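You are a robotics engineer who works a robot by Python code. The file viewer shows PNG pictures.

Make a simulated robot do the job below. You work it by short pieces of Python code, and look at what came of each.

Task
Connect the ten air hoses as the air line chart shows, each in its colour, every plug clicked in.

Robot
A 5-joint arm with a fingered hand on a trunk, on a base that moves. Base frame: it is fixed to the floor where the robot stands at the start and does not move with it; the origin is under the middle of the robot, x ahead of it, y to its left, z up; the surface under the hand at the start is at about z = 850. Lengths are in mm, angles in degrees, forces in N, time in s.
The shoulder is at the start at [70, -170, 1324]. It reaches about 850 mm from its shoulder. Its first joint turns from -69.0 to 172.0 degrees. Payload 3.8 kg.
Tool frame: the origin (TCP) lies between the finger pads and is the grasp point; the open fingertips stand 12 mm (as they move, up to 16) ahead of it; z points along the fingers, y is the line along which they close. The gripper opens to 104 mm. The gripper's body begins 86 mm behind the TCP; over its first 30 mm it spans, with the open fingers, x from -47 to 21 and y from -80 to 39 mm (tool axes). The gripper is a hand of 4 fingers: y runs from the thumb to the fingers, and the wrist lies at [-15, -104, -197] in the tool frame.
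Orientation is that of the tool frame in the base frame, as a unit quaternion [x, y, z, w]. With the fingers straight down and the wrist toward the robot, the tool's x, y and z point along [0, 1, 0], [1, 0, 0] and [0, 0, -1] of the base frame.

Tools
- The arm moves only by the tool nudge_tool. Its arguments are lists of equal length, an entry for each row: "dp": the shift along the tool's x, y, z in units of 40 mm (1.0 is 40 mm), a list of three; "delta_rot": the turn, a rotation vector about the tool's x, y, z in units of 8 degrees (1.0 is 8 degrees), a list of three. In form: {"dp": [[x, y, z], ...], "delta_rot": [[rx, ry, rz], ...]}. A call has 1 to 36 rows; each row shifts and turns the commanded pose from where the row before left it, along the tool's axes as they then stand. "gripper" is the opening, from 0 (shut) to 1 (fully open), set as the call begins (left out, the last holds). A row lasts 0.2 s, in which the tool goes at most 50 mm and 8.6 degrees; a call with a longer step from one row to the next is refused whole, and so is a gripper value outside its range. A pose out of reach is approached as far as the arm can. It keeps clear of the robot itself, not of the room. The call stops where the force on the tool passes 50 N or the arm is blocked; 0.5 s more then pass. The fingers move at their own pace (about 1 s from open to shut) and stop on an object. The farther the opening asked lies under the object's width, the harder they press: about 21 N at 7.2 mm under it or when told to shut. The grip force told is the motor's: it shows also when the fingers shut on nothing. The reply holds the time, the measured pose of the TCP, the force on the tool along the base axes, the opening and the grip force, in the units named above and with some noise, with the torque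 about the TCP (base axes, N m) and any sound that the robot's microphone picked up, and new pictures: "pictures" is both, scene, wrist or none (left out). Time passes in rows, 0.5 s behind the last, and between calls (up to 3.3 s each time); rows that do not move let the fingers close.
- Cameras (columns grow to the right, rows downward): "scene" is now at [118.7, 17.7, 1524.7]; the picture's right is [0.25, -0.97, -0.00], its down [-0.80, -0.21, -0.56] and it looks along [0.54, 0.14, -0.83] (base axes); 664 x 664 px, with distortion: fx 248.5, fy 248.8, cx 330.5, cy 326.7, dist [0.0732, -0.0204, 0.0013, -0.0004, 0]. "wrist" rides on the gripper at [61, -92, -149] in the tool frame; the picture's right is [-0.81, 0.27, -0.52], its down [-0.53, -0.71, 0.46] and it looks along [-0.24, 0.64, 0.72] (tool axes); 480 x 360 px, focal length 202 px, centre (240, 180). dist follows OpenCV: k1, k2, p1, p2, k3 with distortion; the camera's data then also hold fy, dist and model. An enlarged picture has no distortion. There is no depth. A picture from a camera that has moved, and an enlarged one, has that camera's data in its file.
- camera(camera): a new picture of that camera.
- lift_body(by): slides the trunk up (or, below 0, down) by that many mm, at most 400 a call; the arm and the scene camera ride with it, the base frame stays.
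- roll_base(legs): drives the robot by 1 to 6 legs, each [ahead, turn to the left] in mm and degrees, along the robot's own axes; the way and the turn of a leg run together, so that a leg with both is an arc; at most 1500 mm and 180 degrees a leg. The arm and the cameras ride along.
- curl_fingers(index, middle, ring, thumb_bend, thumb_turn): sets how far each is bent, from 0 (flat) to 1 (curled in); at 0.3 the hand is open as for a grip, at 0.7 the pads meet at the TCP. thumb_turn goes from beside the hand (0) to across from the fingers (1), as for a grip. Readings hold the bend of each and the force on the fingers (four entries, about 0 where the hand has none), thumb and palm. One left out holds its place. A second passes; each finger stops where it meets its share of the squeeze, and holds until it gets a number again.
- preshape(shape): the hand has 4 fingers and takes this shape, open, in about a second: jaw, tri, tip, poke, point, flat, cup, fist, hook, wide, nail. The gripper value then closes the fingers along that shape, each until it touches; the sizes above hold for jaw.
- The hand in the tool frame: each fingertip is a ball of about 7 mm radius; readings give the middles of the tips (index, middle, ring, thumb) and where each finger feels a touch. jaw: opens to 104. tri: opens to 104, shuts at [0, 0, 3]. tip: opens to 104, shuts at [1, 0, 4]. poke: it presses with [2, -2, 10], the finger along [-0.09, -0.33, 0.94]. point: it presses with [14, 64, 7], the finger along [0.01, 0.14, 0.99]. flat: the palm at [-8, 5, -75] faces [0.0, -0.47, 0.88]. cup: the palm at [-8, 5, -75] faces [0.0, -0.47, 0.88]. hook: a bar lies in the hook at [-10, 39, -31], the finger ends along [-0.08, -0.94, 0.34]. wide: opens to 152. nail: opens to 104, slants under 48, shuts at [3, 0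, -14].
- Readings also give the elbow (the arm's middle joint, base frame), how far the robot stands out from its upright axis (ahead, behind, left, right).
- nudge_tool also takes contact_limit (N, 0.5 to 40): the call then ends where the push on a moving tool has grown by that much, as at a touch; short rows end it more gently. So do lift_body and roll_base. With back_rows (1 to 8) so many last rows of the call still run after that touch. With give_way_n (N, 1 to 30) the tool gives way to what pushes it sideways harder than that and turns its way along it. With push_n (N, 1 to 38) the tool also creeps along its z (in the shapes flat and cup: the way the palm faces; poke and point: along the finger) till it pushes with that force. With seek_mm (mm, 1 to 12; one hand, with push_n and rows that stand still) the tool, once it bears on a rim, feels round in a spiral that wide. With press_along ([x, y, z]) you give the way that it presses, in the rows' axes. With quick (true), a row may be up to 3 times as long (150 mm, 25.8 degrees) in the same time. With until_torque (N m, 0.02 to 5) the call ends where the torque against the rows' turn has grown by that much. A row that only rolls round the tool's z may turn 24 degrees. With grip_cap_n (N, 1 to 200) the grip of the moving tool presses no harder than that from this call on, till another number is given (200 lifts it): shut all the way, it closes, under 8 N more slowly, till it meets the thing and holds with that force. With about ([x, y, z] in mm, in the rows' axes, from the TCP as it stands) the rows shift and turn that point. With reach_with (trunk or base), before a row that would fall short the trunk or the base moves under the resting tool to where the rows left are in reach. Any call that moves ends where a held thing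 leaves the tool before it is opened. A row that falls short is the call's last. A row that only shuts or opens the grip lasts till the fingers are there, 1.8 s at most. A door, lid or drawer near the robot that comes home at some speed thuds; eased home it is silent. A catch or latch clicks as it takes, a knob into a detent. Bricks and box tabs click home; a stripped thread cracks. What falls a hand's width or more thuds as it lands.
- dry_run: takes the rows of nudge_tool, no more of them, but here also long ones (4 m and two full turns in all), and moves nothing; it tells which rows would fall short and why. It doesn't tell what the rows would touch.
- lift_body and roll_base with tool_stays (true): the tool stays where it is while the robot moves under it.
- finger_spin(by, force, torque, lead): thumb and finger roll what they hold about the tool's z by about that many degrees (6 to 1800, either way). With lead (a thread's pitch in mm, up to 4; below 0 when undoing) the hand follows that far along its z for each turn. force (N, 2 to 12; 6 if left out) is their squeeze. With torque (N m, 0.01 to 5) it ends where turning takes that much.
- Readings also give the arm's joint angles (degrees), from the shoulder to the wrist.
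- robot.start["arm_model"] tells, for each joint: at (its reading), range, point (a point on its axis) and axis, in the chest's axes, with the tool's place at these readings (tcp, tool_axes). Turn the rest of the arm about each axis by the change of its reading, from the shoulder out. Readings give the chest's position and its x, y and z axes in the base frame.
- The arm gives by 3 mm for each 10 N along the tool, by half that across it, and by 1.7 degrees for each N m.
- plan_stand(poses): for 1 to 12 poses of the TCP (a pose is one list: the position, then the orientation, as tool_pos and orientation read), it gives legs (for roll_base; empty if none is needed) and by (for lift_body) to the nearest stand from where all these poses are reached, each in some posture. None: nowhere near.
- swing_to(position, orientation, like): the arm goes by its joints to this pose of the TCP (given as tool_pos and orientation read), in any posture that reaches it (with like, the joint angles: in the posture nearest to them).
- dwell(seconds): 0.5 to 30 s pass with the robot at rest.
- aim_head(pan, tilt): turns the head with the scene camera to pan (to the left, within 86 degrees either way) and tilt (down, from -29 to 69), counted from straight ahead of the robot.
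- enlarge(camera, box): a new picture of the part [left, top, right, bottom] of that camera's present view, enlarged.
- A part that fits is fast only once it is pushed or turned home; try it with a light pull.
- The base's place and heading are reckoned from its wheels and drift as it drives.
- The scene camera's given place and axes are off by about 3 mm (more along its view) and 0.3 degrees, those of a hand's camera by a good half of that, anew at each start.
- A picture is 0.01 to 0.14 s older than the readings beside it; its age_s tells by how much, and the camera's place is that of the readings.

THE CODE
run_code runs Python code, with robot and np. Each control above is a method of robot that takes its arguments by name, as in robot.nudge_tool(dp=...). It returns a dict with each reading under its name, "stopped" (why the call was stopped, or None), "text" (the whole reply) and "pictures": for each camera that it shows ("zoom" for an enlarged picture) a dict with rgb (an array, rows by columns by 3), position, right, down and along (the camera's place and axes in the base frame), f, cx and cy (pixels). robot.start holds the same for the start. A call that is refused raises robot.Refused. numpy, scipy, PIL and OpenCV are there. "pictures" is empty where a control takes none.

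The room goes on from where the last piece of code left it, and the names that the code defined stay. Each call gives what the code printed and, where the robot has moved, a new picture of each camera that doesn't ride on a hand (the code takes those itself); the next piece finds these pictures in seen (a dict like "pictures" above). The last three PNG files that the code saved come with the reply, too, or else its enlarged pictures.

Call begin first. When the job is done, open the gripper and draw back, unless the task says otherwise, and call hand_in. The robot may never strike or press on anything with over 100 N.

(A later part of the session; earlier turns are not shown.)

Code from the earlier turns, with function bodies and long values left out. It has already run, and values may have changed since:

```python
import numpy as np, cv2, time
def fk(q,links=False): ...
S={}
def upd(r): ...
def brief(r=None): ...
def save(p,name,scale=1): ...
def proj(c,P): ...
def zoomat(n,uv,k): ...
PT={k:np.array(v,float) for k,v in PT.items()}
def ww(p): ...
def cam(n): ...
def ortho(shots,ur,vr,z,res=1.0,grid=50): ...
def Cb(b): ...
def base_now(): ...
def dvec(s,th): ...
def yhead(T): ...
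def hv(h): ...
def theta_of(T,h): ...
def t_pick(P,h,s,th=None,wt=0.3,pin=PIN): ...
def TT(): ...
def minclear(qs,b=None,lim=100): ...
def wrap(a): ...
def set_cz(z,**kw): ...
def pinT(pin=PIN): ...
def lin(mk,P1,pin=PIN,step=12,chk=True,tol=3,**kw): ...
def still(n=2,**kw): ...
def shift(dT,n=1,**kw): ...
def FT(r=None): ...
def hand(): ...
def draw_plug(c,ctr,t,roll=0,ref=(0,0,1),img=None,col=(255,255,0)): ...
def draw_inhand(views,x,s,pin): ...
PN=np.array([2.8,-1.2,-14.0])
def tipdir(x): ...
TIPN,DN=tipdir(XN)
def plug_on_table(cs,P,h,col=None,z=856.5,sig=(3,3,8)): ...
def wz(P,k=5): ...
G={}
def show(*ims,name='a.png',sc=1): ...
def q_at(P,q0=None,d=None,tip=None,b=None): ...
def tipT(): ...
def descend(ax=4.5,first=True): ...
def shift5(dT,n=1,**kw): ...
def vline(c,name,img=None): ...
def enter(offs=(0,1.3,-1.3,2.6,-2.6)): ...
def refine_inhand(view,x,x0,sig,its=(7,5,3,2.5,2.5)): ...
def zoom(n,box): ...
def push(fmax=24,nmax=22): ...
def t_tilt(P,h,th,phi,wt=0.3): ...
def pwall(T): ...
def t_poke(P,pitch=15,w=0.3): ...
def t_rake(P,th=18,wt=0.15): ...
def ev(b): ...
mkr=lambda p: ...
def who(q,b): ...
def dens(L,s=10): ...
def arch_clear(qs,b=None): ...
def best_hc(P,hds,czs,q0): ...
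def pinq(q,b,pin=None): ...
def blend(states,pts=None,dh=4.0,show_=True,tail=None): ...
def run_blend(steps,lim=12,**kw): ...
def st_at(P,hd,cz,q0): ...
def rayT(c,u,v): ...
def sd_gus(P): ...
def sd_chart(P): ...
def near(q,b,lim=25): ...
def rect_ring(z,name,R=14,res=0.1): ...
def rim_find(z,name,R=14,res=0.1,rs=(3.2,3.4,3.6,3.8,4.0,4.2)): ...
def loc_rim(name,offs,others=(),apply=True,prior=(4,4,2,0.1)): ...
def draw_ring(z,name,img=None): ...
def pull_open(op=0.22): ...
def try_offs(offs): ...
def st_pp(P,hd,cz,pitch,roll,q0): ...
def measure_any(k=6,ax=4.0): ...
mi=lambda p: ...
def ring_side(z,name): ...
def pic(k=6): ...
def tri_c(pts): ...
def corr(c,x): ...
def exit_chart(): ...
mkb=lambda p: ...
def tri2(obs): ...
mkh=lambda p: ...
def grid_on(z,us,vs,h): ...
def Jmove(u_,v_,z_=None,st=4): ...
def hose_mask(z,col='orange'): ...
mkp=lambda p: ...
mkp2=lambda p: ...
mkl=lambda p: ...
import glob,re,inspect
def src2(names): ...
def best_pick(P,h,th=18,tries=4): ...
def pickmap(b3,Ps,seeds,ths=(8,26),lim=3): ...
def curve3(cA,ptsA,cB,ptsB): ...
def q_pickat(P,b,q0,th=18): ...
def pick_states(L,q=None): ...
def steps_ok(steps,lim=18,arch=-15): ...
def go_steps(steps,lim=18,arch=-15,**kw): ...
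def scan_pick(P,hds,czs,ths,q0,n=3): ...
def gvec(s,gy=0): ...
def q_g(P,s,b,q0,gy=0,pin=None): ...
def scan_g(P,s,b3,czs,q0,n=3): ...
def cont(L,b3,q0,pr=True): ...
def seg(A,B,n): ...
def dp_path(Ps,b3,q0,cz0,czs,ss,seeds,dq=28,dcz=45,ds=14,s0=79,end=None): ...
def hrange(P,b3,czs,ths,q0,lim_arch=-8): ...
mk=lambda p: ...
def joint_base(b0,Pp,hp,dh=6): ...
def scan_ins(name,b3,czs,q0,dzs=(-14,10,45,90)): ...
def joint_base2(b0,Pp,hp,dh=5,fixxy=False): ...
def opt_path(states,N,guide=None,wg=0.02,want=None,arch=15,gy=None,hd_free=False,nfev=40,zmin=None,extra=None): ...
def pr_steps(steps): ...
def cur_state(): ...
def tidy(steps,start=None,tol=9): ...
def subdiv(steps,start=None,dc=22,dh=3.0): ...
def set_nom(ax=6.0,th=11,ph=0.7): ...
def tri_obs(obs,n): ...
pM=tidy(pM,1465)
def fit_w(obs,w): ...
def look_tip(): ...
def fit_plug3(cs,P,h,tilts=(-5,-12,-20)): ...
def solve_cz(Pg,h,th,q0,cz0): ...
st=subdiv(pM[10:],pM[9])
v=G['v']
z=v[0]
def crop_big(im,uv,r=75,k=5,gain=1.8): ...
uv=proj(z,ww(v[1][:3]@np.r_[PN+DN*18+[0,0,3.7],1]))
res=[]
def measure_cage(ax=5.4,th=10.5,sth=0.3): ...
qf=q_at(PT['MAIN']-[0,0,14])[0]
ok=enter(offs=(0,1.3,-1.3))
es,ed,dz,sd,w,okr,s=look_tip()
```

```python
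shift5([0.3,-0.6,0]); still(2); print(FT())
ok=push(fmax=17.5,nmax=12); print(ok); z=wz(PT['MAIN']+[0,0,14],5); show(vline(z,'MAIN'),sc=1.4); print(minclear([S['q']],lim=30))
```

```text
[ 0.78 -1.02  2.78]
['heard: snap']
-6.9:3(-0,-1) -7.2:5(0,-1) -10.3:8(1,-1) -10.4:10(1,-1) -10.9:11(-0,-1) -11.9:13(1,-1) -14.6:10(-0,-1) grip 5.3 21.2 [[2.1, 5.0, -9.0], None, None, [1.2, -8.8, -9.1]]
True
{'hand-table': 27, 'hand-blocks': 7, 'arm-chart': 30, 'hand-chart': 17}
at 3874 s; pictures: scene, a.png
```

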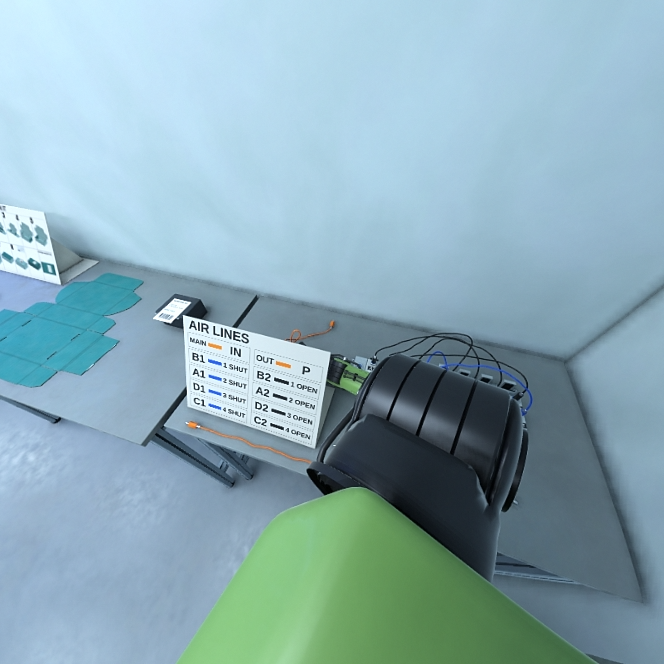

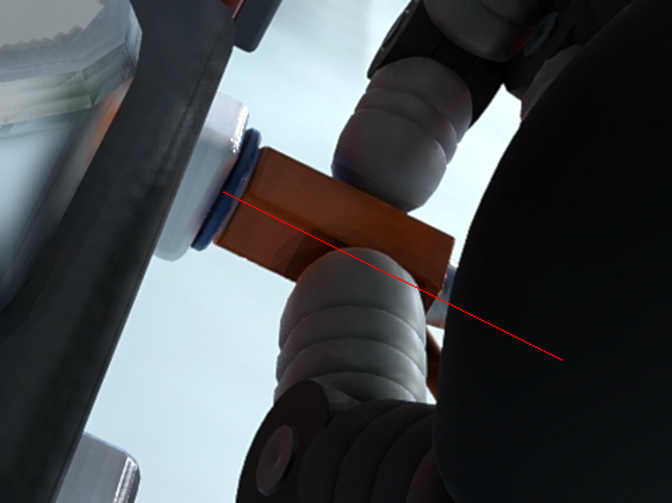

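```python
im=pull_open(0.22); hand(); show(im,cam('wrist'),sc=1.4)
Ps=try_offs([(-10,0,6),(-20,0,17),(-22,0,36),(-24,-10,60),(-20,-40,70),(-15,-70,75)])
```

```text
pull [-0.82 -0.78 -4.13] rose -0.5 []
w 23.3 ff 0.1 fF [0.1, 0.1, 0.1, 0.0, 0.0, 0.1] tips [2.2, 19.0, -13.4] [2.0, -21.1, -14.8]
(-10, 0, 6) [651.  43. 903.] [-15.  32.  83.  14. -53.] e 0.0 yh 129 {'hand-table': 38, 'hand-blocks': 2, 'arm-chart': 32, 'hand-chart': 16} 14 ['b:[3, -14, -13] [657, 31, 934] 2', 'b:[3, 14, -13] [639, 53, 934] 7', 'b:[-10, 5, -28] [635, 38, 950] 11']
(-20, 0, 17) [644.  36. 914.] [-18.  34.  87.  13. -52.] e 0.0 yh 131 {'hand-blocks': 10, 'arm-chart': 30, 'hand-chart': 13} 10 ['b:[3, -14, -13] [650, 25, 945] 10']
(-22, 0, 36) [642.  35. 933.] [-20.  37.  91.  12. -49.] e 0.0 yh 134 {'hand-blocks': 18, 'arm-chart': 27, 'hand-chart': 20} 5 []
(-24, -10, 60) [647.  26. 957.] [-23.  44.  93.  15. -44.] e 0.0 yh 139 {'hand-blocks': 40, 'hand-chart': 29} 9 []
(-20, -40, 70) [668.   5. 967.] [-26.  52.  88.  26. -39.] e 0.0 yh 145 {} 9 []
(-15, -70, 75) [691. -16. 972.] [-27.  56.  82.  36. -36.] e 0.0 yh 149 {'hand-blocks': 18} -22 []
at 3880 s; pictures: scene, a.png
```

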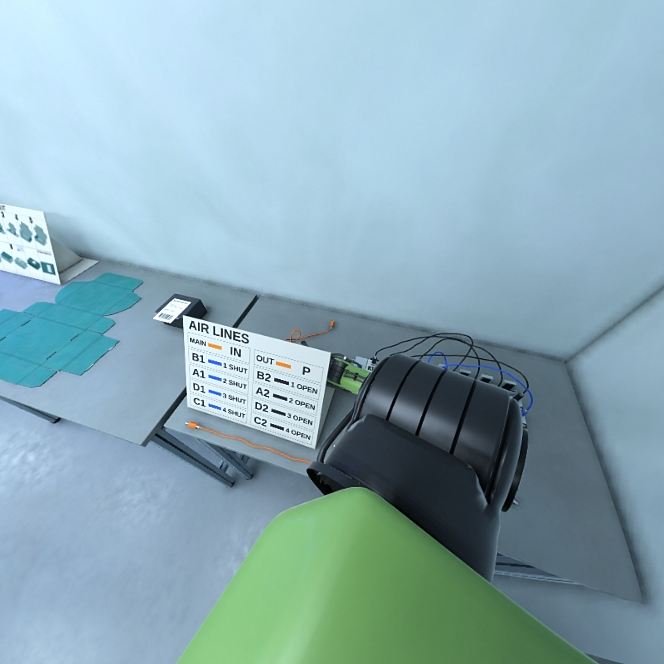

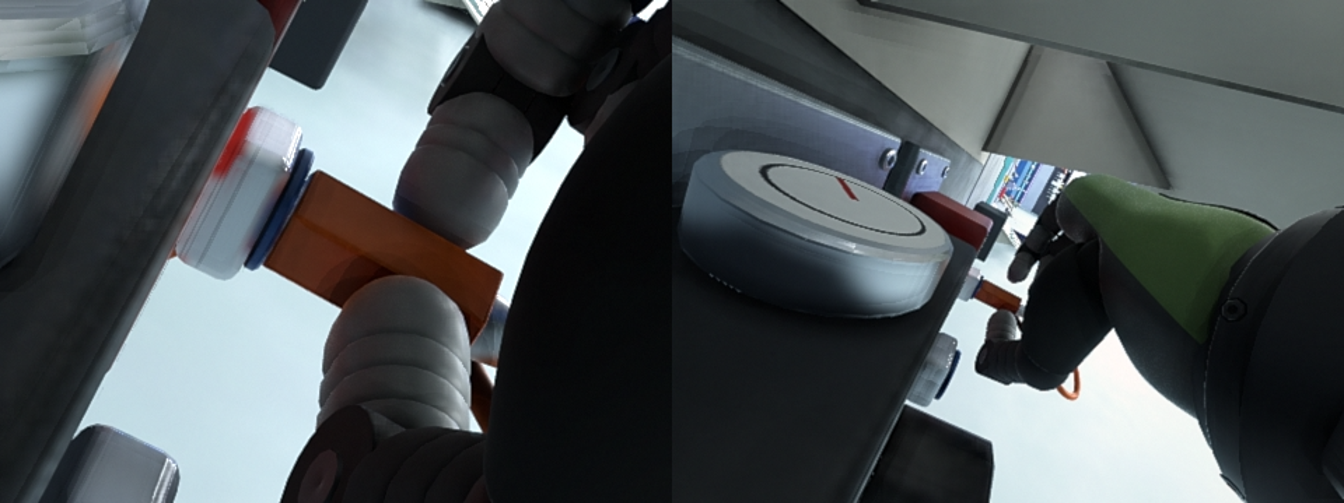

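```python
for P in Ps[:4]:
    r=lin(mi,P,pin=G['tip'],step=5,chk=False,contact_limit=3)
    if r['stopped']: brief(); raise RuntimeError('caught')
still(2); print(FT(),minclear([S['q']],lim=40)); wc=zoom('wrist',[0,0,480,360])
c=cam('scene'); z1=zoomat('scene',proj(c,ww([720,0,950])),5); save(z1,'a.png'); save(wc,'b.png',1.5)
```

```text
[ 0.14 -0.28 -0.03] {'hand-blocks': 37, 'hand-chart': 28}
at 3886 s; pictures: scene, a.png, b.png
```

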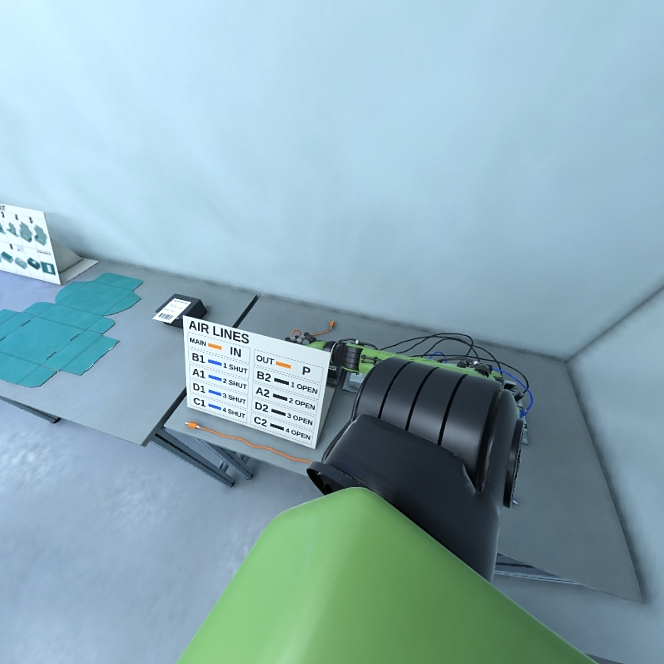

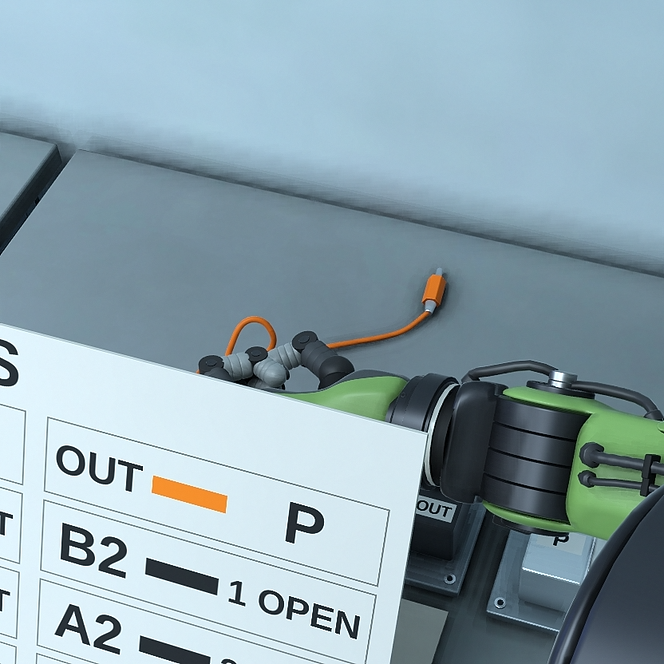

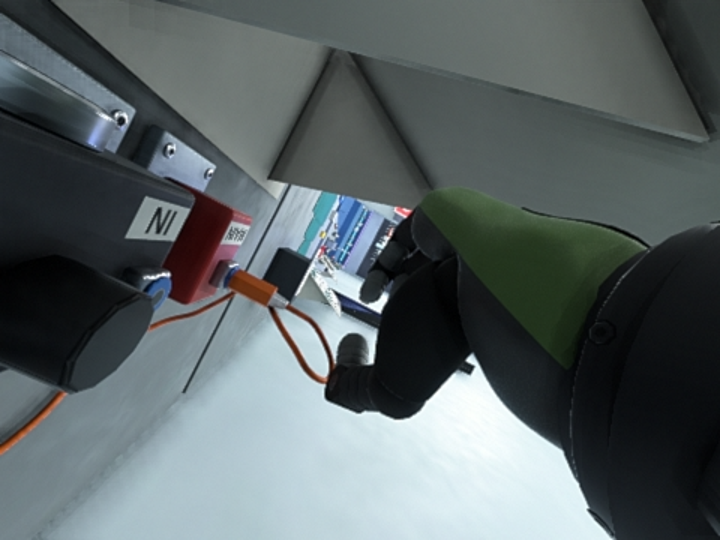

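```python
open('lib67.py','w').write(inspect.getsource(measure_cage) if False else '')
set_nom(7.0,10.5,1.2); b=base_now(); print(b)
for hd in (58,61,64,67):
    print(hd); scan_ins('IN',np.r_[b[:2],hd],(1400,1440,1478),[-12,22,72,26,-60],dzs=(-14,10,45,80))
bb=np.r_[b[:2],64,1460]; q,e=q_at(PT['IN']-[0,0,14],np.array([-12,22,72,26,-60.]),b=bb); print(near(q,bb,16))
```

```text
[ 131.6  -303.34   73.11 1400.68]
58
cz 1400: | -14 e0 yh111 ac28 hc8 ab67 hb2 ar61 [-11.  17.  88.   4. -68.] | 10 e0 yh112 ac24 hc15 ab83 hb26 ar53 | 45 e0 yh113 ac20 hc9 ab107 hb55 ar44 | 80 e0 yh113 ac21 hc-0 ab129 hb82 ar40
cz 1440: | -14 e0 yh111 ac26 hc7 ab68 hb2 ar66 [ -8.  14.  77.  12. -70.] | 10 e0 yh111 ac21 hc14 ab85 hb26 ar60 | 45 e0 yh112 ac18 hc6 ab110 hb54 ar54 | 80 e0 yh112 ac19 hc-2 ab131 hb82 ar54
cz 1478: | -14 e0 yh110 ac23 hc6 ab70 hb2 ar71 [ -5.  12.  65.  20. -72.] | 10 e0 yh110 ac19 hc13 ab86 hb26 ar67 | 45 e0 yh111 ac16 hc4 ab112 hb54 ar64 | 80 e0 yh112 ac17 hc-4 ab133 hb81 ar65
61
cz 1400: | -14 e0 yh116 ac42 hc12 ab58 hb2 ar41 [-14.  22.  88.   7. -63.] | 10 e0 yh117 ac38 hc19 ab75 hb26 ar30 | 45 e0 yh118 ac35 hc23 ab92 hb54 ar18 | 80 e0 yh120 ac36 hc14 ab113 hb81 ar16
cz 1440: | -14 e0 yh114 ac38 hc11 ab61 hb2 ar49 [-11.  18.  78.  14. -66.] | 10 e0 yh115 ac34 hc18 ab78 hb26 ar41 | 45 e0 yh116 ac31 hc19 ab97 hb56 ar35 | 80 e0 yh118 ac31 hc10 ab118 hb83 ar35
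cz 1478: | -14 e0 yh113 ac34 hc9 ab63 hb2 ar58 [ -7.  16.  66.  22. -69.] | 10 e0 yh114 ac30 hc16 ab80 hb26 ar52 | 45 e0 yh115 ac27 hc15 ab101 hb55 ar49 | 80 e0 yh116 ac27 hc7 ab122 hb82 ar50
64
cz 1400: | -14 e0 yh121 ac57 hc12 ab49 hb3 ar18 [-17.  27.  87.  11. -59.] | 10 e0 yh122 ac55 hc19 ab59 hb22 ar4 | 45 e0 yh125 ac54 hc30 ab74 hb43 ar-7 | 80 e0 yh130 ac58 hc32 ab95 hb65 ar7
cz 1440: | -14 e0 yh118 ac51 hc12 ab53 hb3 ar31 [-13.  22.  77.  17. -63.] | 10 e0 yh120 ac48 hc19 ab66 hb27 ar22 | 45 e0 yh122 ac45 hc29 ab82 hb48 ar15 | 80 e0 yh125 ac46 hc22 ab104 hb77 ar21
cz 1478: | -14 e0 yh117 ac45 hc12 ab56 hb2 ar43 [ -9.  19.  65.  24. -66.] | 10 e0 yh118 ac42 hc19 ab72 hb26 ar37 | 45 e0 yh120 ac39 hc27 ab88 hb52 ar33 | 80 e0 yh122 ac39 hc17 ab110 hb80 ar36
67
cz 1400: | -14 e0 yh126 ac75 hc14 ab34 hb3 ar-5 [-20.  32.  86.  17. -54.] | 10 e0 yh129 ac74 hc23 ab40 hb7 ar-21 | 45 e0 yh134 ac77 hc36 ab57 hb35 ar-16 | 80 e0 yh142 ac86 hc44 ab83 hb48 ar11
cz 1440: | -14 e0 yh123 ac65 hc13 ab44 hb3 ar13 [-16.  26.  76.  21. -59.] | 10 e0 yh125 ac63 hc20 ab51 hb16 ar2 | 45 e0 yh128 ac62 hc32 ab67 hb40 ar1 | 80 e0 yh133 ac66 hc38 ab90 hb60 ar15
cz 1478: | -14 e0 yh121 ac57 hc12 ab49 hb3 ar29 [-11.  22.  65.  27. -62.] | 10 e0 yh122 ac55 hc19 ab59 hb22 ar22 | 45 e0 yh125 ac53 hc30 ab75 hb44 ar18 | 80 e0 yh128 ac54 hc28 ab98 hb69 ar26
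['c:[13, 29, -83] [581, -38, 932] 12', 'c:[3, 5, -95] [583, -64, 944] 14', 'b:[2, -26, -15] [667, -56, 931] 3', 'b:[1, -38, -19] [669, -68, 933] 3', 'b:[2, -40, -35] [656, -77, 935] 4']
at 3886 s; pictures: none, as the robot has not moved
```

```python
b=base_now(); hd=b[2]
s1=st_at(tipT()+[8,-8,35],hd,1405,S['q']); s2=st_at((690,5,1025),hd,1430,s1[2])
st=blend([s1,s2],show_=False)+subdiv(pM[10:2:-1],s2); pr_steps(st[:4]); go_steps(st,lim=15,arch=0)
b=base_now(); st=blend(pick_states([((790,-70,1020),1478,12,68),((790,-90,985),1478,12,63.5)]),show_=False); go_steps(st,arch=0); still(2); print(base_now(),yhead(TT())+90)
wc=zoom('wrist',[0,0,480,360]); c=cam('scene'); z1=zoomat('scene',proj(c,ww([780,0,880])),5); save(z1,'a.png'); save(wc,'b.png',1.5)
```

```text
73 1405 [-26.  54.  93.  24. -38.] P [ 653.   15. 1023.] g [1.  0.  0.2] yh 147 {} 25
73 1430 [-26.  59.  85.  34. -34.] P [ 688.    2. 1058.] g [1.  0.  0.2] yh 150 {} 6
73 1445 [-26.  59.  87.  25. -27.] P [ 702.    2. 1062.] g [1.  0.  0.3] yh 144 {} 20
73 1460 [-26.  60.  89.  16. -20.] P [ 717.   -1. 1067.] g [ 0.9 -0.   0.4] yh 137 {} 37
worst {'hand-chart': 40, 'arch': -3} BAD
Traceback (most recent call last):
  File "code514", line 3, in <module>
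    st=blend([s1,s2],show_=False)+subdiv(pM[10:2:-1],s2); pr_steps(st[:4]); go_steps(st,lim=15,arch=0)
                                                                            ~~~~~~~~^^^^^^^^^^^^^^^^^^
RuntimeError: plan not clear
at 3886 s; pictures: none, as the robot has not moved
```

```python
s1=st_at(tipT()+[8,-6,35],hd,1425,S['q']); s2=st_at((690,8,1022),hd,1465,s1[2])
st=subdiv(blend([s1,s2],show_=False),dc=15)+subdiv(pM[10:2:-1],s2); go_steps(st,lim=15,arch=0)
b=base_now(); st=blend(pick_states([((790,-70,1020),1478,12,68),((790,-90,985),1478,12,63.5)]),show_=False); go_steps(st,arch=0); still(2); print(base_now(),yhead(TT())+90)
wc=zoom('wrist',[0,0,480,360]); c=cam('scene'); z1=zoomat('scene',proj(c,ww([780,0,880])),5); save(z1,'a.png'); save(wc,'b.png',1.5)
```

```text
worst {'hand-blocks': 40, 'arm-chart': 44, 'hand-chart': 33, 'arch': 10} ok
worst {} ok
[ 132.24 -305.14   63.44 1474.48] 77.38211637057415
at 3915 s; pictures: scene, a.png, b.png
```

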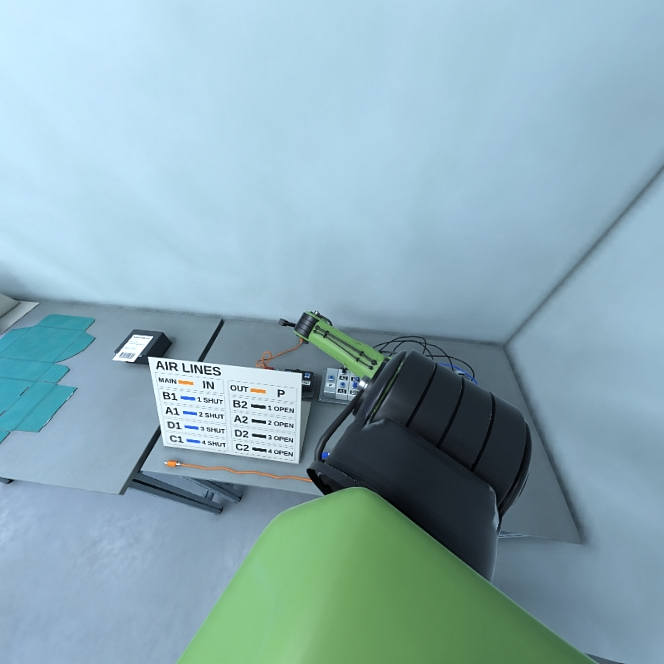

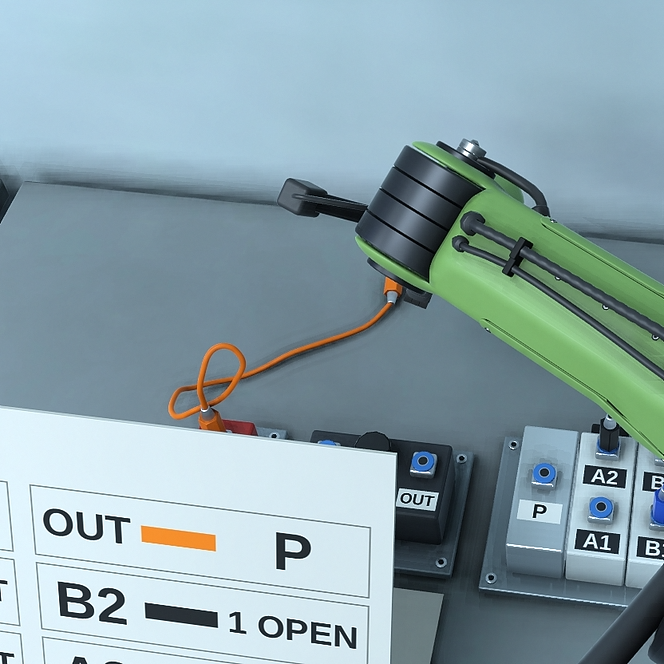

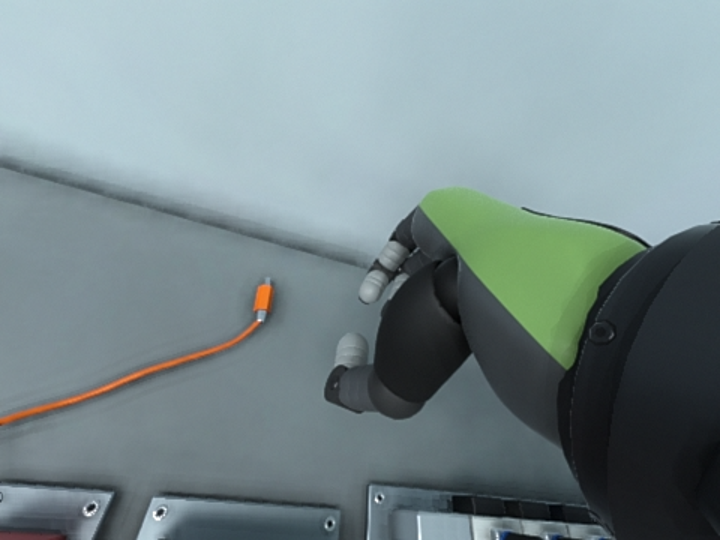

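```python
im=ortho([wc],(690,920),(-150,120),853,0.35); save(im,'a.png')
z=wz([865,-25,856.5],5); Pp,hp,s_=plug_on_table([z],np.array([865,-25,856.5]),-5,'orange'); print(Pp,hp,s_); show(draw_plug(z,Pp,hv(hp)),name='b.png')
```

```text
[857.04 -34.06 856.5 ] 5.889924255430823 0.5964301141138019
at 3915 s; pictures: a.png, b.png
```

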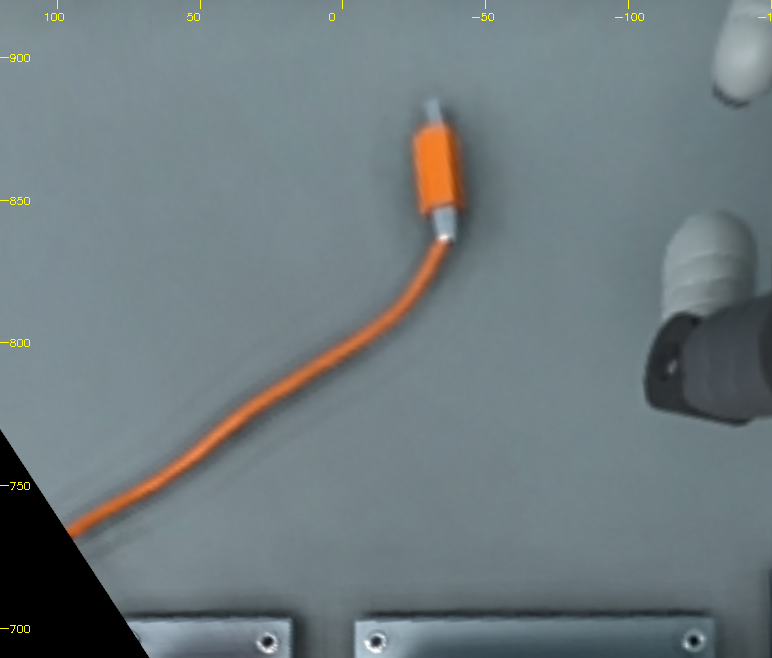

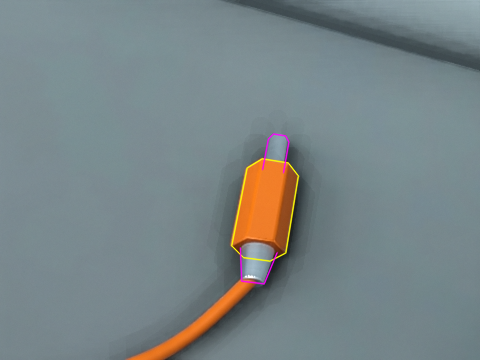

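```python
b=base_now()
for P in ((820,15),(820,-40),(818,-100)):
    print(P,hrange(P,b[:3],range(1250,1481,25),(10,16),[15,30,65,-55,72],lim_arch=-5))
```

```text
(820, 15) [(81, 1250, 16, 20, 54, 75), (83, 1275, 16, 15, 47, 71), (85, 1300, 16, 15, 41, 67), (86, 1250, 10, 21, 49, 73), (87, 1325, 16, 21, 34, 62), (88, 1275, 10, 18, 42, 69), (90, 1300, 10, 20, 35, 65)]
(820, -40) [(70, 1250, 16, -3, 71, 82), (75, 1250, 10, 3, 68, 80), (81, 1350, 16, -4, 55, 66), (83, 1375, 16, 14, 49, 60), (85, 1350, 10, 4, 48, 64), (86, 1400, 16, 38, 42, 53), (88, 1375, 10, 22, 42, 58), (88, 1425, 16, 51, 33, 43), (90, 1400, 10, 45, 35, 51)]
(818, -100) [(78, 1375, 10, -3, 71, 67), (78, 1400, 16, 11, 76, 63), (81, 1400, 10, 18, 68, 61), (81, 1425, 16, 16, 72, 55), (84, 1450, 16, 17, 67, 45), (85, 1425, 10, 27, 65, 54), (86, 1475, 16, 18, 60, 31), (88, 1450, 10, 28, 61, 44), (91, 1475, 10, 30, 55, 30)]
at 3915 s; pictures: none, as the robot has not moved
```

```python
still(3,gripper=0.0,grip_cap_n=6)
st=blend(pick_states([((820,-45,965),1440,16),((826,-25,915),1375,18),((826,-3,885),1365,18),((826,-3,868),1365,15)]),show_=False); go_steps(st,lim=20,arch=-5)
h_=wrap(yhead(TT())+90); mk=lambda p:t_pick(p,h_,1,14,wt=0.03,pin=PN)
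P0=pinT(PN); lin(mk,[P0[0],P0[1],855],pin=PN,step=1.5,contact_limit=1.5,chk=False,tol=6); zt=pinT(PN)[2]; print('touch at',pinT(PN),FT(),h_)
w0=cam('wrist'); shift([0,0,0.8+0.3*max(0,FT()[2])]); still(1); print(pinT(PN),FT())
def mkp(th): return lambda P:(lambda T:np.r_[T[:3,:3]@PN+T[:3,3]-P,57*T[2,1],0.05*(theta_of(T,yhead(T)+90)-th)])
P0=pinT(PN); lin(mkp(12),[P0[0]-4,-95,P0[2]],pin=PN,step=5,chk=False,contact_limit=3); print(pinT(PN),FT(),S['r']['stopped'],minclear([S['q']],lim=40),arch_clear([S['q']]))
show(w0,cam('wrist'),sc=1.4)
```

```text
worst {'arm-chart': 26, 'arch': 15, 'hand-table': 9} ok
touch at [826.81  -3.56 857.8 ] [ 0.75 -0.54  0.5 ] 86.78686125523893
[826.76  -3.89 858.19] [ 0.05  0.21 -0.01]
[822.22 -94.94 859.05] [0.53 0.21 1.  ] None {'hand-table': 2} -9.49434937011089
at 3935 s; pictures: scene, a.png
```

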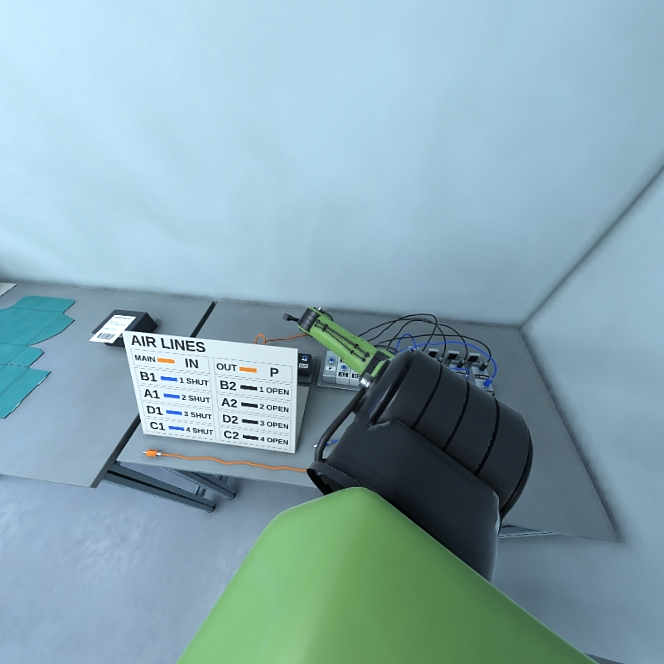

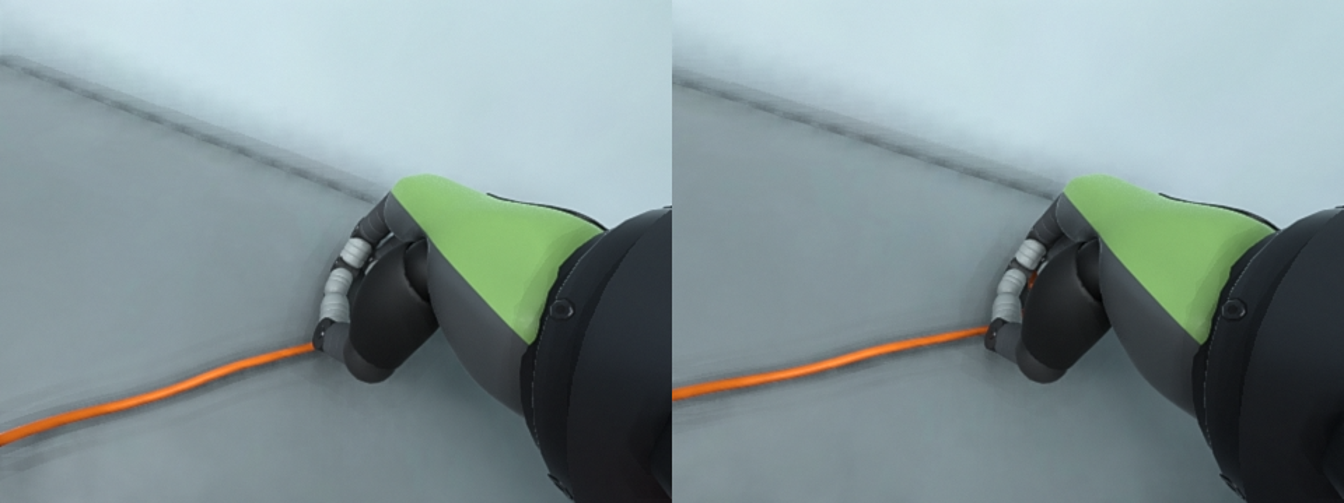

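```python
set_cz(S['C'][2,3]+60,contact_limit=3)
st=blend(pick_states([((805,-150,975),1478,12)]),show_=False); go_steps(st,arch=-8); still(2,gripper=0.25)
wc=zoom('wrist',[0,0,480,360]); im=ortho([wc],(690,920),(-190,80),853,0.35); save(im,'a.png')
```

```text
worst {'arch': 8} ok
at 3944 s; pictures: scene, a.png
```

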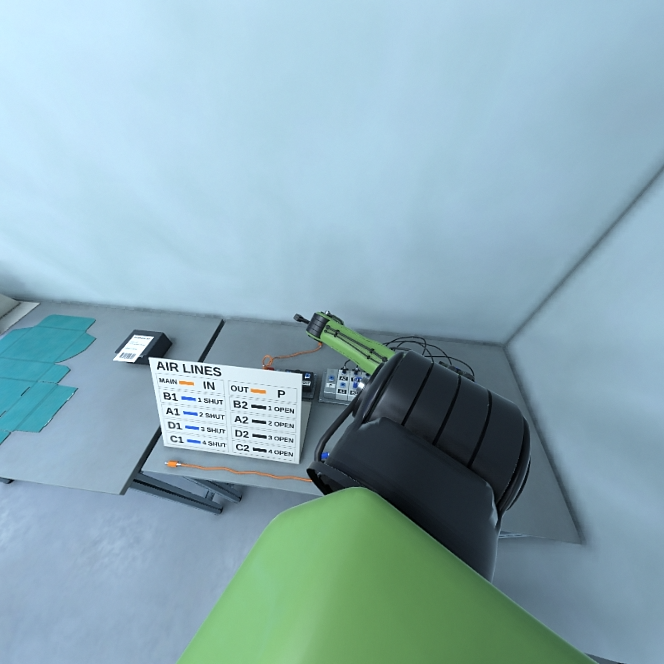

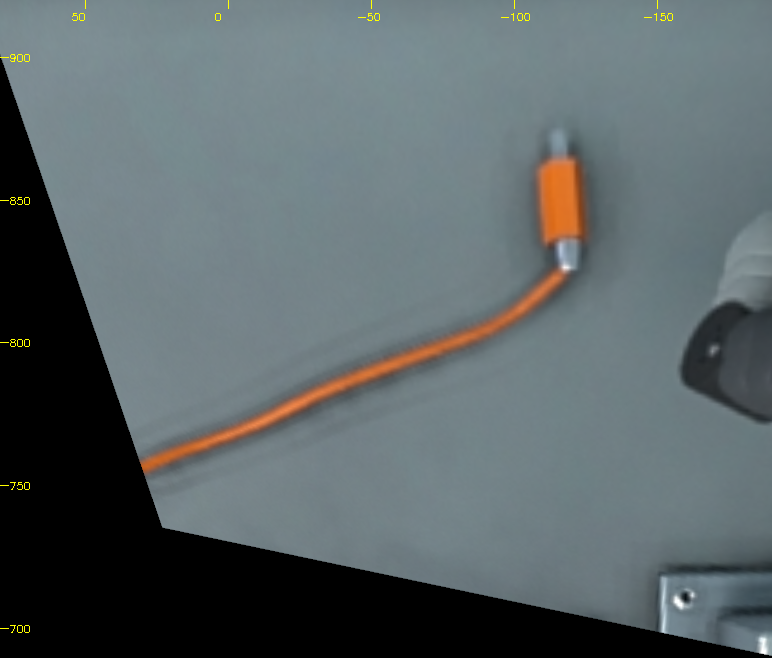

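```python
b=base_now(); print(hrange((782,-28),b[:3],range(1250,1481,25),(10,16,22),[15,30,65,-55,72],lim_arch=-5))
st=blend(pick_states([((795,-70,965),1450,16),((786,-40,915),1380,18),((783,-28,890),1350,16)]),show_=False); go_steps(st,lim=20,arch=-5); still(2)
h_=wrap(yhead(TT())+90); G.update(P=np.array([782.5,-28,856.5]),h=h_,th=16); print(h_)
w=zoom('wrist',[100,100,380,310]); im=ortho([w],(740,850),(-90,40),852,0.25); save(im,'a.png')
```

```text
[(73, 1250, 22, 11, 58, 92), (76, 1250, 16, 11, 54, 90), (76, 1275, 22, 5, 56, 89), (78, 1275, 16, 6, 51, 87), (78, 1300, 22, -4, 55, 85), (80, 1250, 10, 13, 51, 88), (81, 1300, 16, -4, 48, 83), (82, 1275, 10, 7, 48, 85), (83, 1350, 22, -3, 49, 75), (85, 1300, 10, -1, 44, 81), (85, 1375, 22, 9, 46, 70), (86, 1350, 16, -1, 42, 74), (87, 1400, 22, 27, 41, 63), (88, 1325, 10, -3, 40, 77), (88, 1375, 16, 12, 38, 68), (89, 1425, 22, 47, 35, 55), (90, 1350, 10, 3, 36, 73), (90, 1400, 16, 30, 33, 62), (93, 1375, 10, 16, 32, 67)]
worst {'arm-chart': 23, 'hand-blocks': 44, 'arch': -7, 'hand-table': 31} BAD
Traceback (most recent call last):
  File "code520", line 2, in <module>
    st=blend(pick_states([((795,-70,965),1450,16),((786,-40,915),1380,18),((783,-28,890),1350,16)]),show_=False); go_steps(st,lim=20,arch=-5); still(2)
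                                                                                                                  ~~~~~~~~^^^^^^^^^^^^^^^^^^^
RuntimeError: plan not clear
at 3944 s; pictures: none, as the robot has not moved
```

```python
st=blend(pick_states([((795,-70,965),1470,18),((786,-45,915),1410,20),((783,-29,885),1375,19)]),show_=False); go_steps(st,lim=20,arch=-5); still(2)
h_=wrap(yhead(TT())+90); G.update(P=np.array([782.5,-28,856.5]),h=h_,th=19); print(h_)
w=zoom('wrist',[100,100,380,310]); im=ortho([w],(740,850),(-90,40),852,0.25); save(im,'a.png')
```

```text
worst {'hand-blocks': 42, 'arm-chart': 28, 'arch': 6, 'hand-table': 26} ok
83.66776240630276
at 3954 s; pictures: scene, a.png
```

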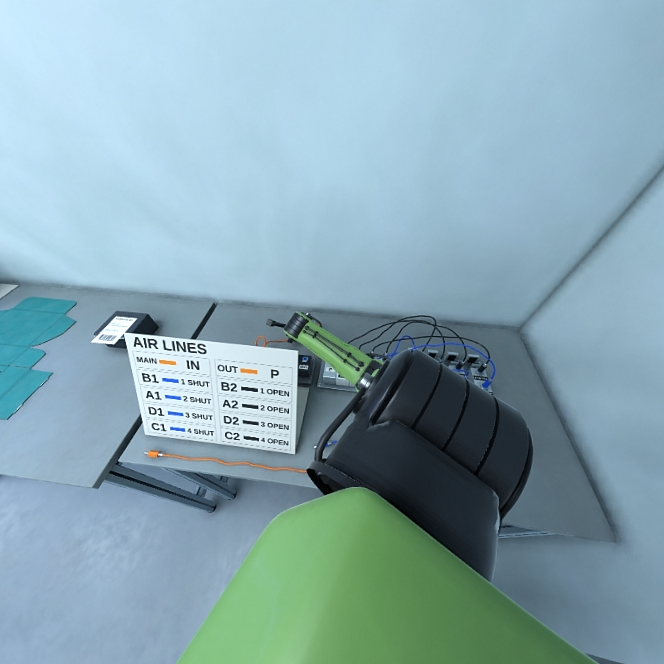

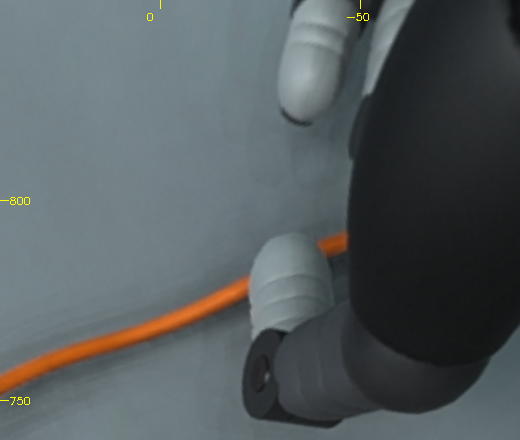

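```python
G['h']=87
descend(ax=0,first=False)
dn=TT()[:3,:3].T@[0,0,-1.]
r=still(10,gripper=0.0,grip_cap_n=6,push_n=3,press_along=dn.tolist()); hand()
lin(G['mk'],pinT(PN)+[0,0,20],pin=PN,step=5,chk=False,tol=5); still(1)
st=blend(pick_states([((795,-45,930),1430,20),((805,-45,1010),1478,20)]),show_=False); go_steps(st,lim=20,arch=-5,contact_limit=3); upd(robot.dwell(seconds=1.5)); print(FT())
wc=zoom('wrist',[0,0,480,360]); c=cam('scene'); z1=zoomat('scene',proj(c,ww([780,-20,930])),5); save(z1,'a.png'); save(wc,'b.png',1.5)
```

```text
above [0.67 1.04 8.61] theta 16.3 y [ 1.   -0.06 -0.  ] want [ 1.   -0.05  0.  ]
down [ 0.21 -0.72  1.37] [-0.09 -0.81  3.41] [0.0, 0.0, 0.0, 0.0, 4.1, 0.1] [None, None, None, [-2.8, -23.7, -9.0]]
w 0.0 ff 6.4 fF [0.1, 0.0, 0.0, 0.0, 2.3, 0.0] tips [4.5, 2.4, -14.2] [3.3, -10.6, -15.2]
worst {'hand-table': 16, 'hand-blocks': 40, 'arm-chart': 33, 'arch': 4} ok
[ 0.11  0.15 -0.08]
at 3973 s; pictures: scene, a.png, b.png
```

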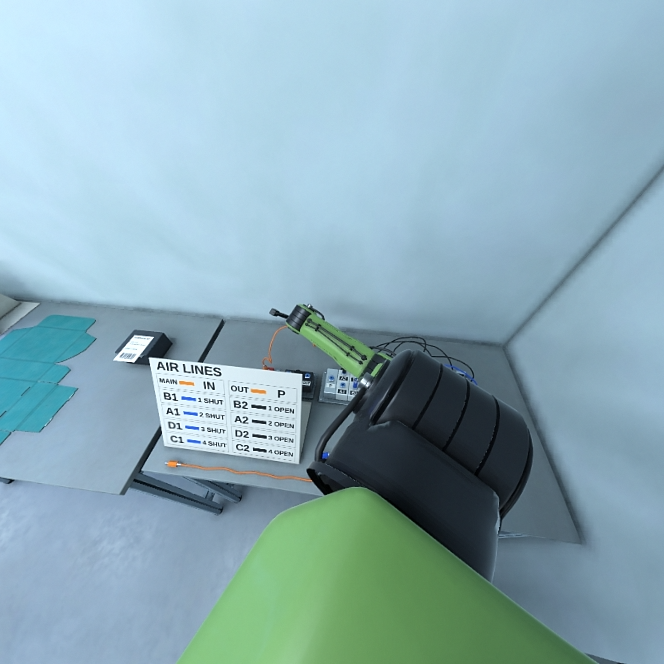

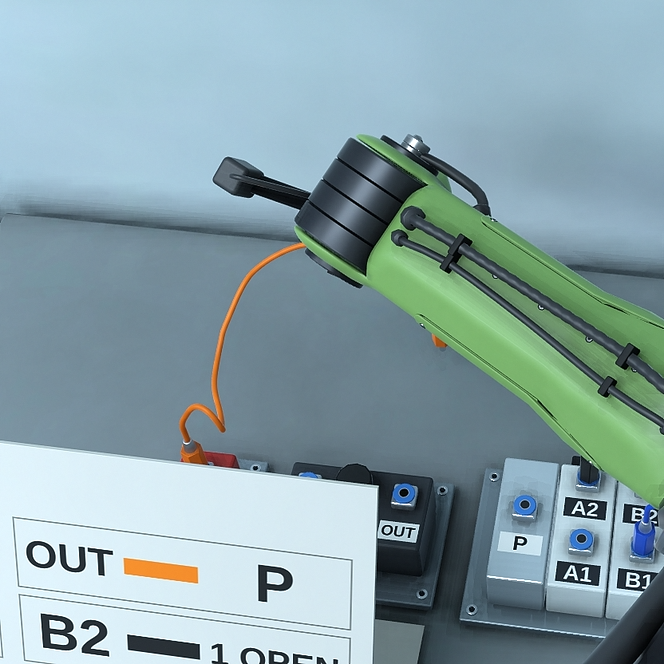

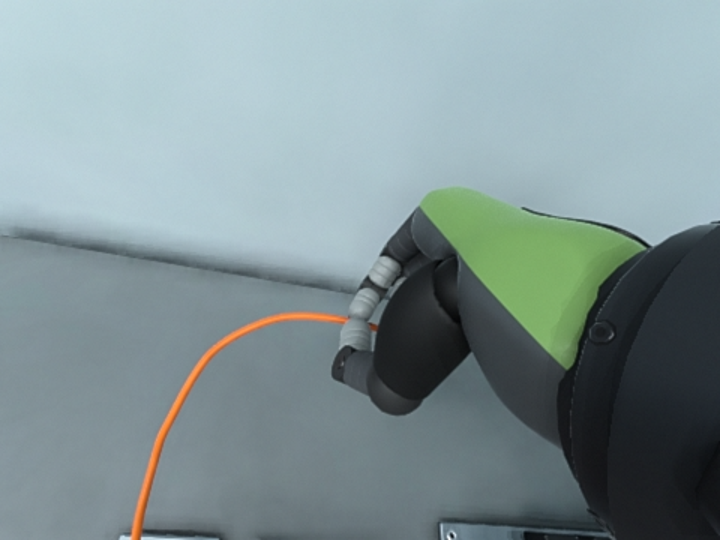

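```python
o,d=rayT(z1,442,352)
for u in (795,805,815): print(o+d*(u-o[0])/d[0])
print(pinT(PN))
for P in ((810,35,1005),(810,30,975),(810,0,945),(800,-30,920)):
    scan_pick(P,[base_now()[2]],range(1230,1480,40),(14,22,30),S['q'],3)
```

```text
[ 795.   -103.19  899.21]
[ 805.   -100.63  885.16]
[815.   -98.08 871.11]
[ 805.35  -44.94 1009.4 ]
(810, 35, 1005) [(49, np.float64(63.44114509050627), 1470, 14, 91, 49, 123), (43, np.float64(63.44114509050627), 1470, 22, 86, 43, 110), (38, np.float64(63.44114509050627), 1470, 30, 83, 38, 99)]
(810, 30, 975) [(37, np.float64(63.44114509050627), 1470, 14, 93, 37, 124), (33, np.float64(63.44114509050627), 1470, 22, 87, 33, 111), (28, np.float64(63.44114509050627), 1230, 30, 69, 28, 5)]
(810, 0, 945) [(32, np.float64(63.44114509050627), 1470, 14, 91, 32, 110), (29, np.float64(63.44114509050627), 1470, 30, 83, 29, 84), (28, np.float64(63.44114509050627), 1470, 22, 86, 28, 98)]
(800, -30, 920) [(42, np.float64(63.44114509050627), 1430, 30, 81, 42, 42), (41, np.float64(63.44114509050627), 1470, 30, 84, 41, 58), (34, np.float64(63.44114509050627), 1390, 22, 79, 34, 13)]
at 3973 s; pictures: none, as the robot has not moved
```

```python
st=blend(pick_states([((808,25,1000),1478,16)]),show_=False); go_steps(st,contact_limit=3); upd(robot.dwell(seconds=2))
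st=blend(pick_states([((808,22,975),1478,16),((808,5,968),1478,16),((808,-20,955),1478,18),((806,-45,935),1478,20)]),show_=False); go_steps(st,contact_limit=3); still(2)
wc=zoom('wrist',[0,0,480,360]); c=cam('scene'); z1=zoomat('scene',proj(c,ww([780,-20,900])),5); save(z1,'a.png'); save(wc,'b.png',1.5)
```

```text
worst {} ok
worst {'arm-chart': 38} ok
at 3985 s; pictures: scene, a.png, b.png
```

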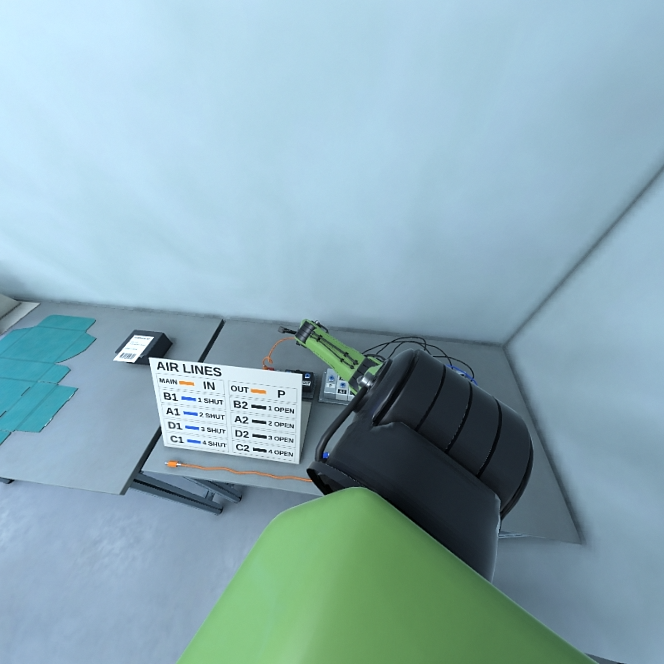

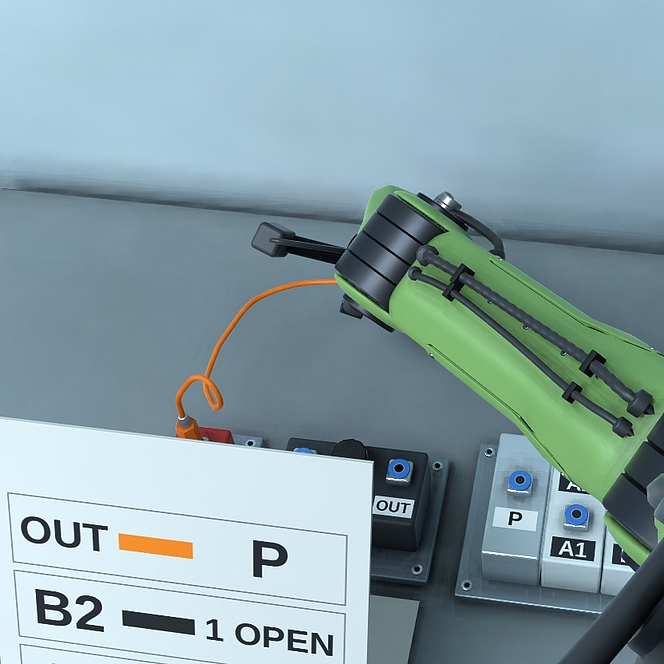

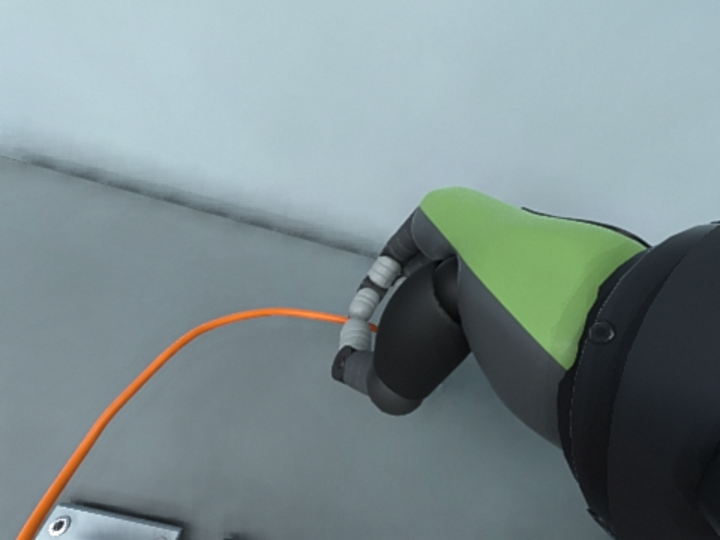

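```python
ims=[]
for l in (((803,-85,922),1478,16),((785,-100,905),1460,12),((765,-100,888),1440,10)):
    st=blend(pick_states([l]),show_=False); go_steps(st,contact_limit=3); still(1); ims.append(zoom('wrist',[120,120,360,300]))
show(*ims); c=cam('scene'); z1=zoomat('scene',proj(c,ww([780,-40,880])),6); save(z1,'b.png')
```

```text
worst {} ok
worst {} ok
worst {'hand-table': 29, 'hand-blocks': 27, 'arch': 32} ok
at 3993 s; pictures: scene, a.png, b.png
```

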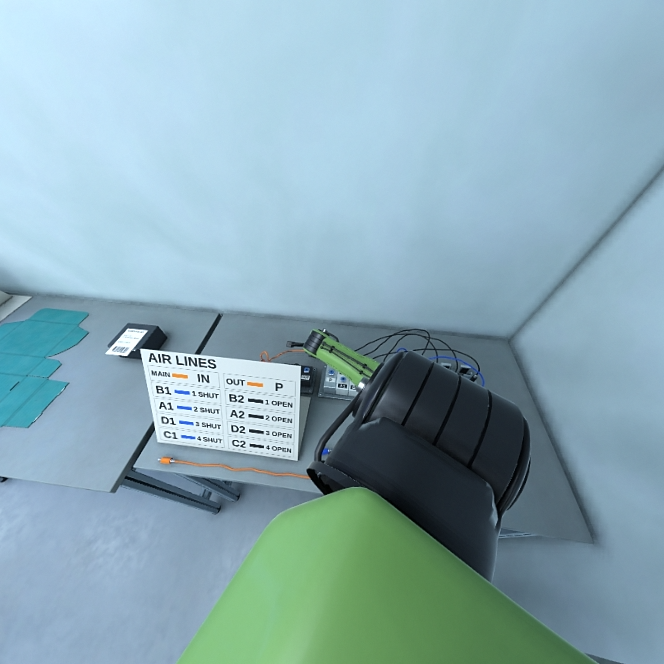

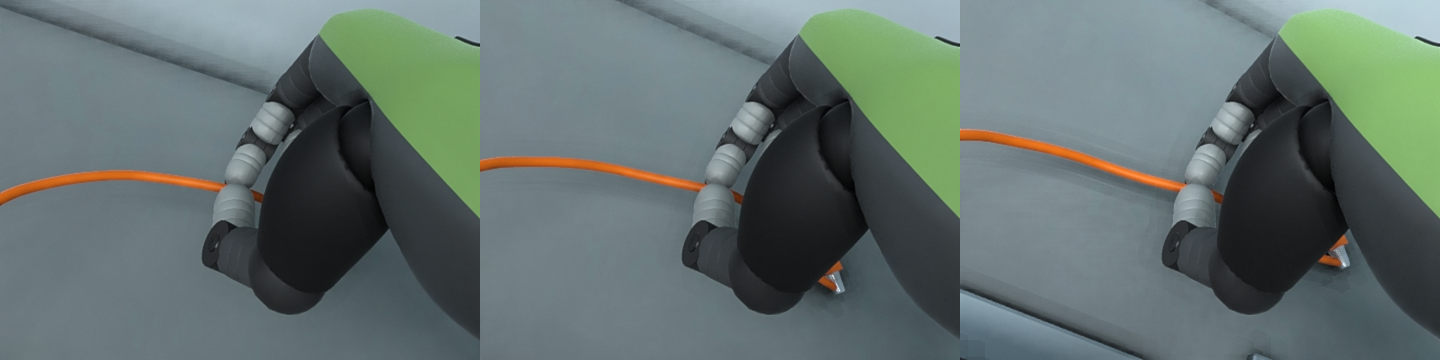

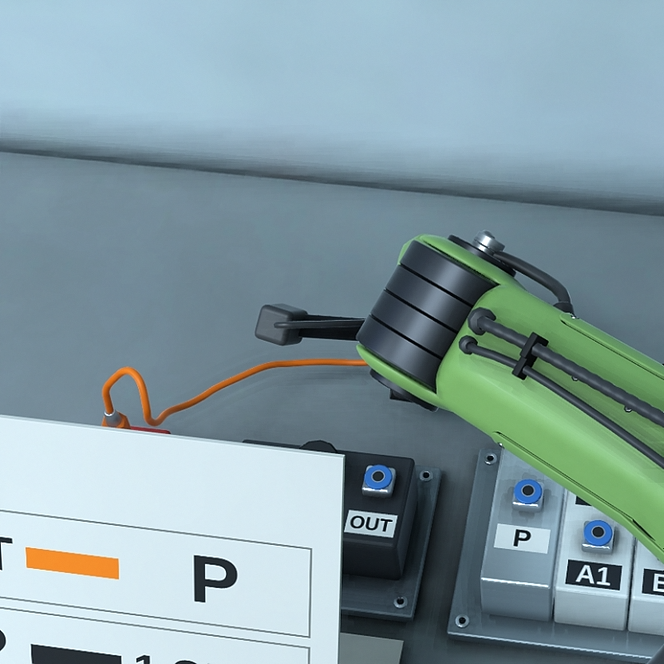

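```python
wc=zoom('wrist',[240,200,400,320]); im=ortho([wc],(700,860),(-260,-100),856.5,0.25); save(im,'a.png'); print(pinT(PN))
```

```text
[763.91 -98.86 886.55]
at 3993 s; pictures: a.png
```

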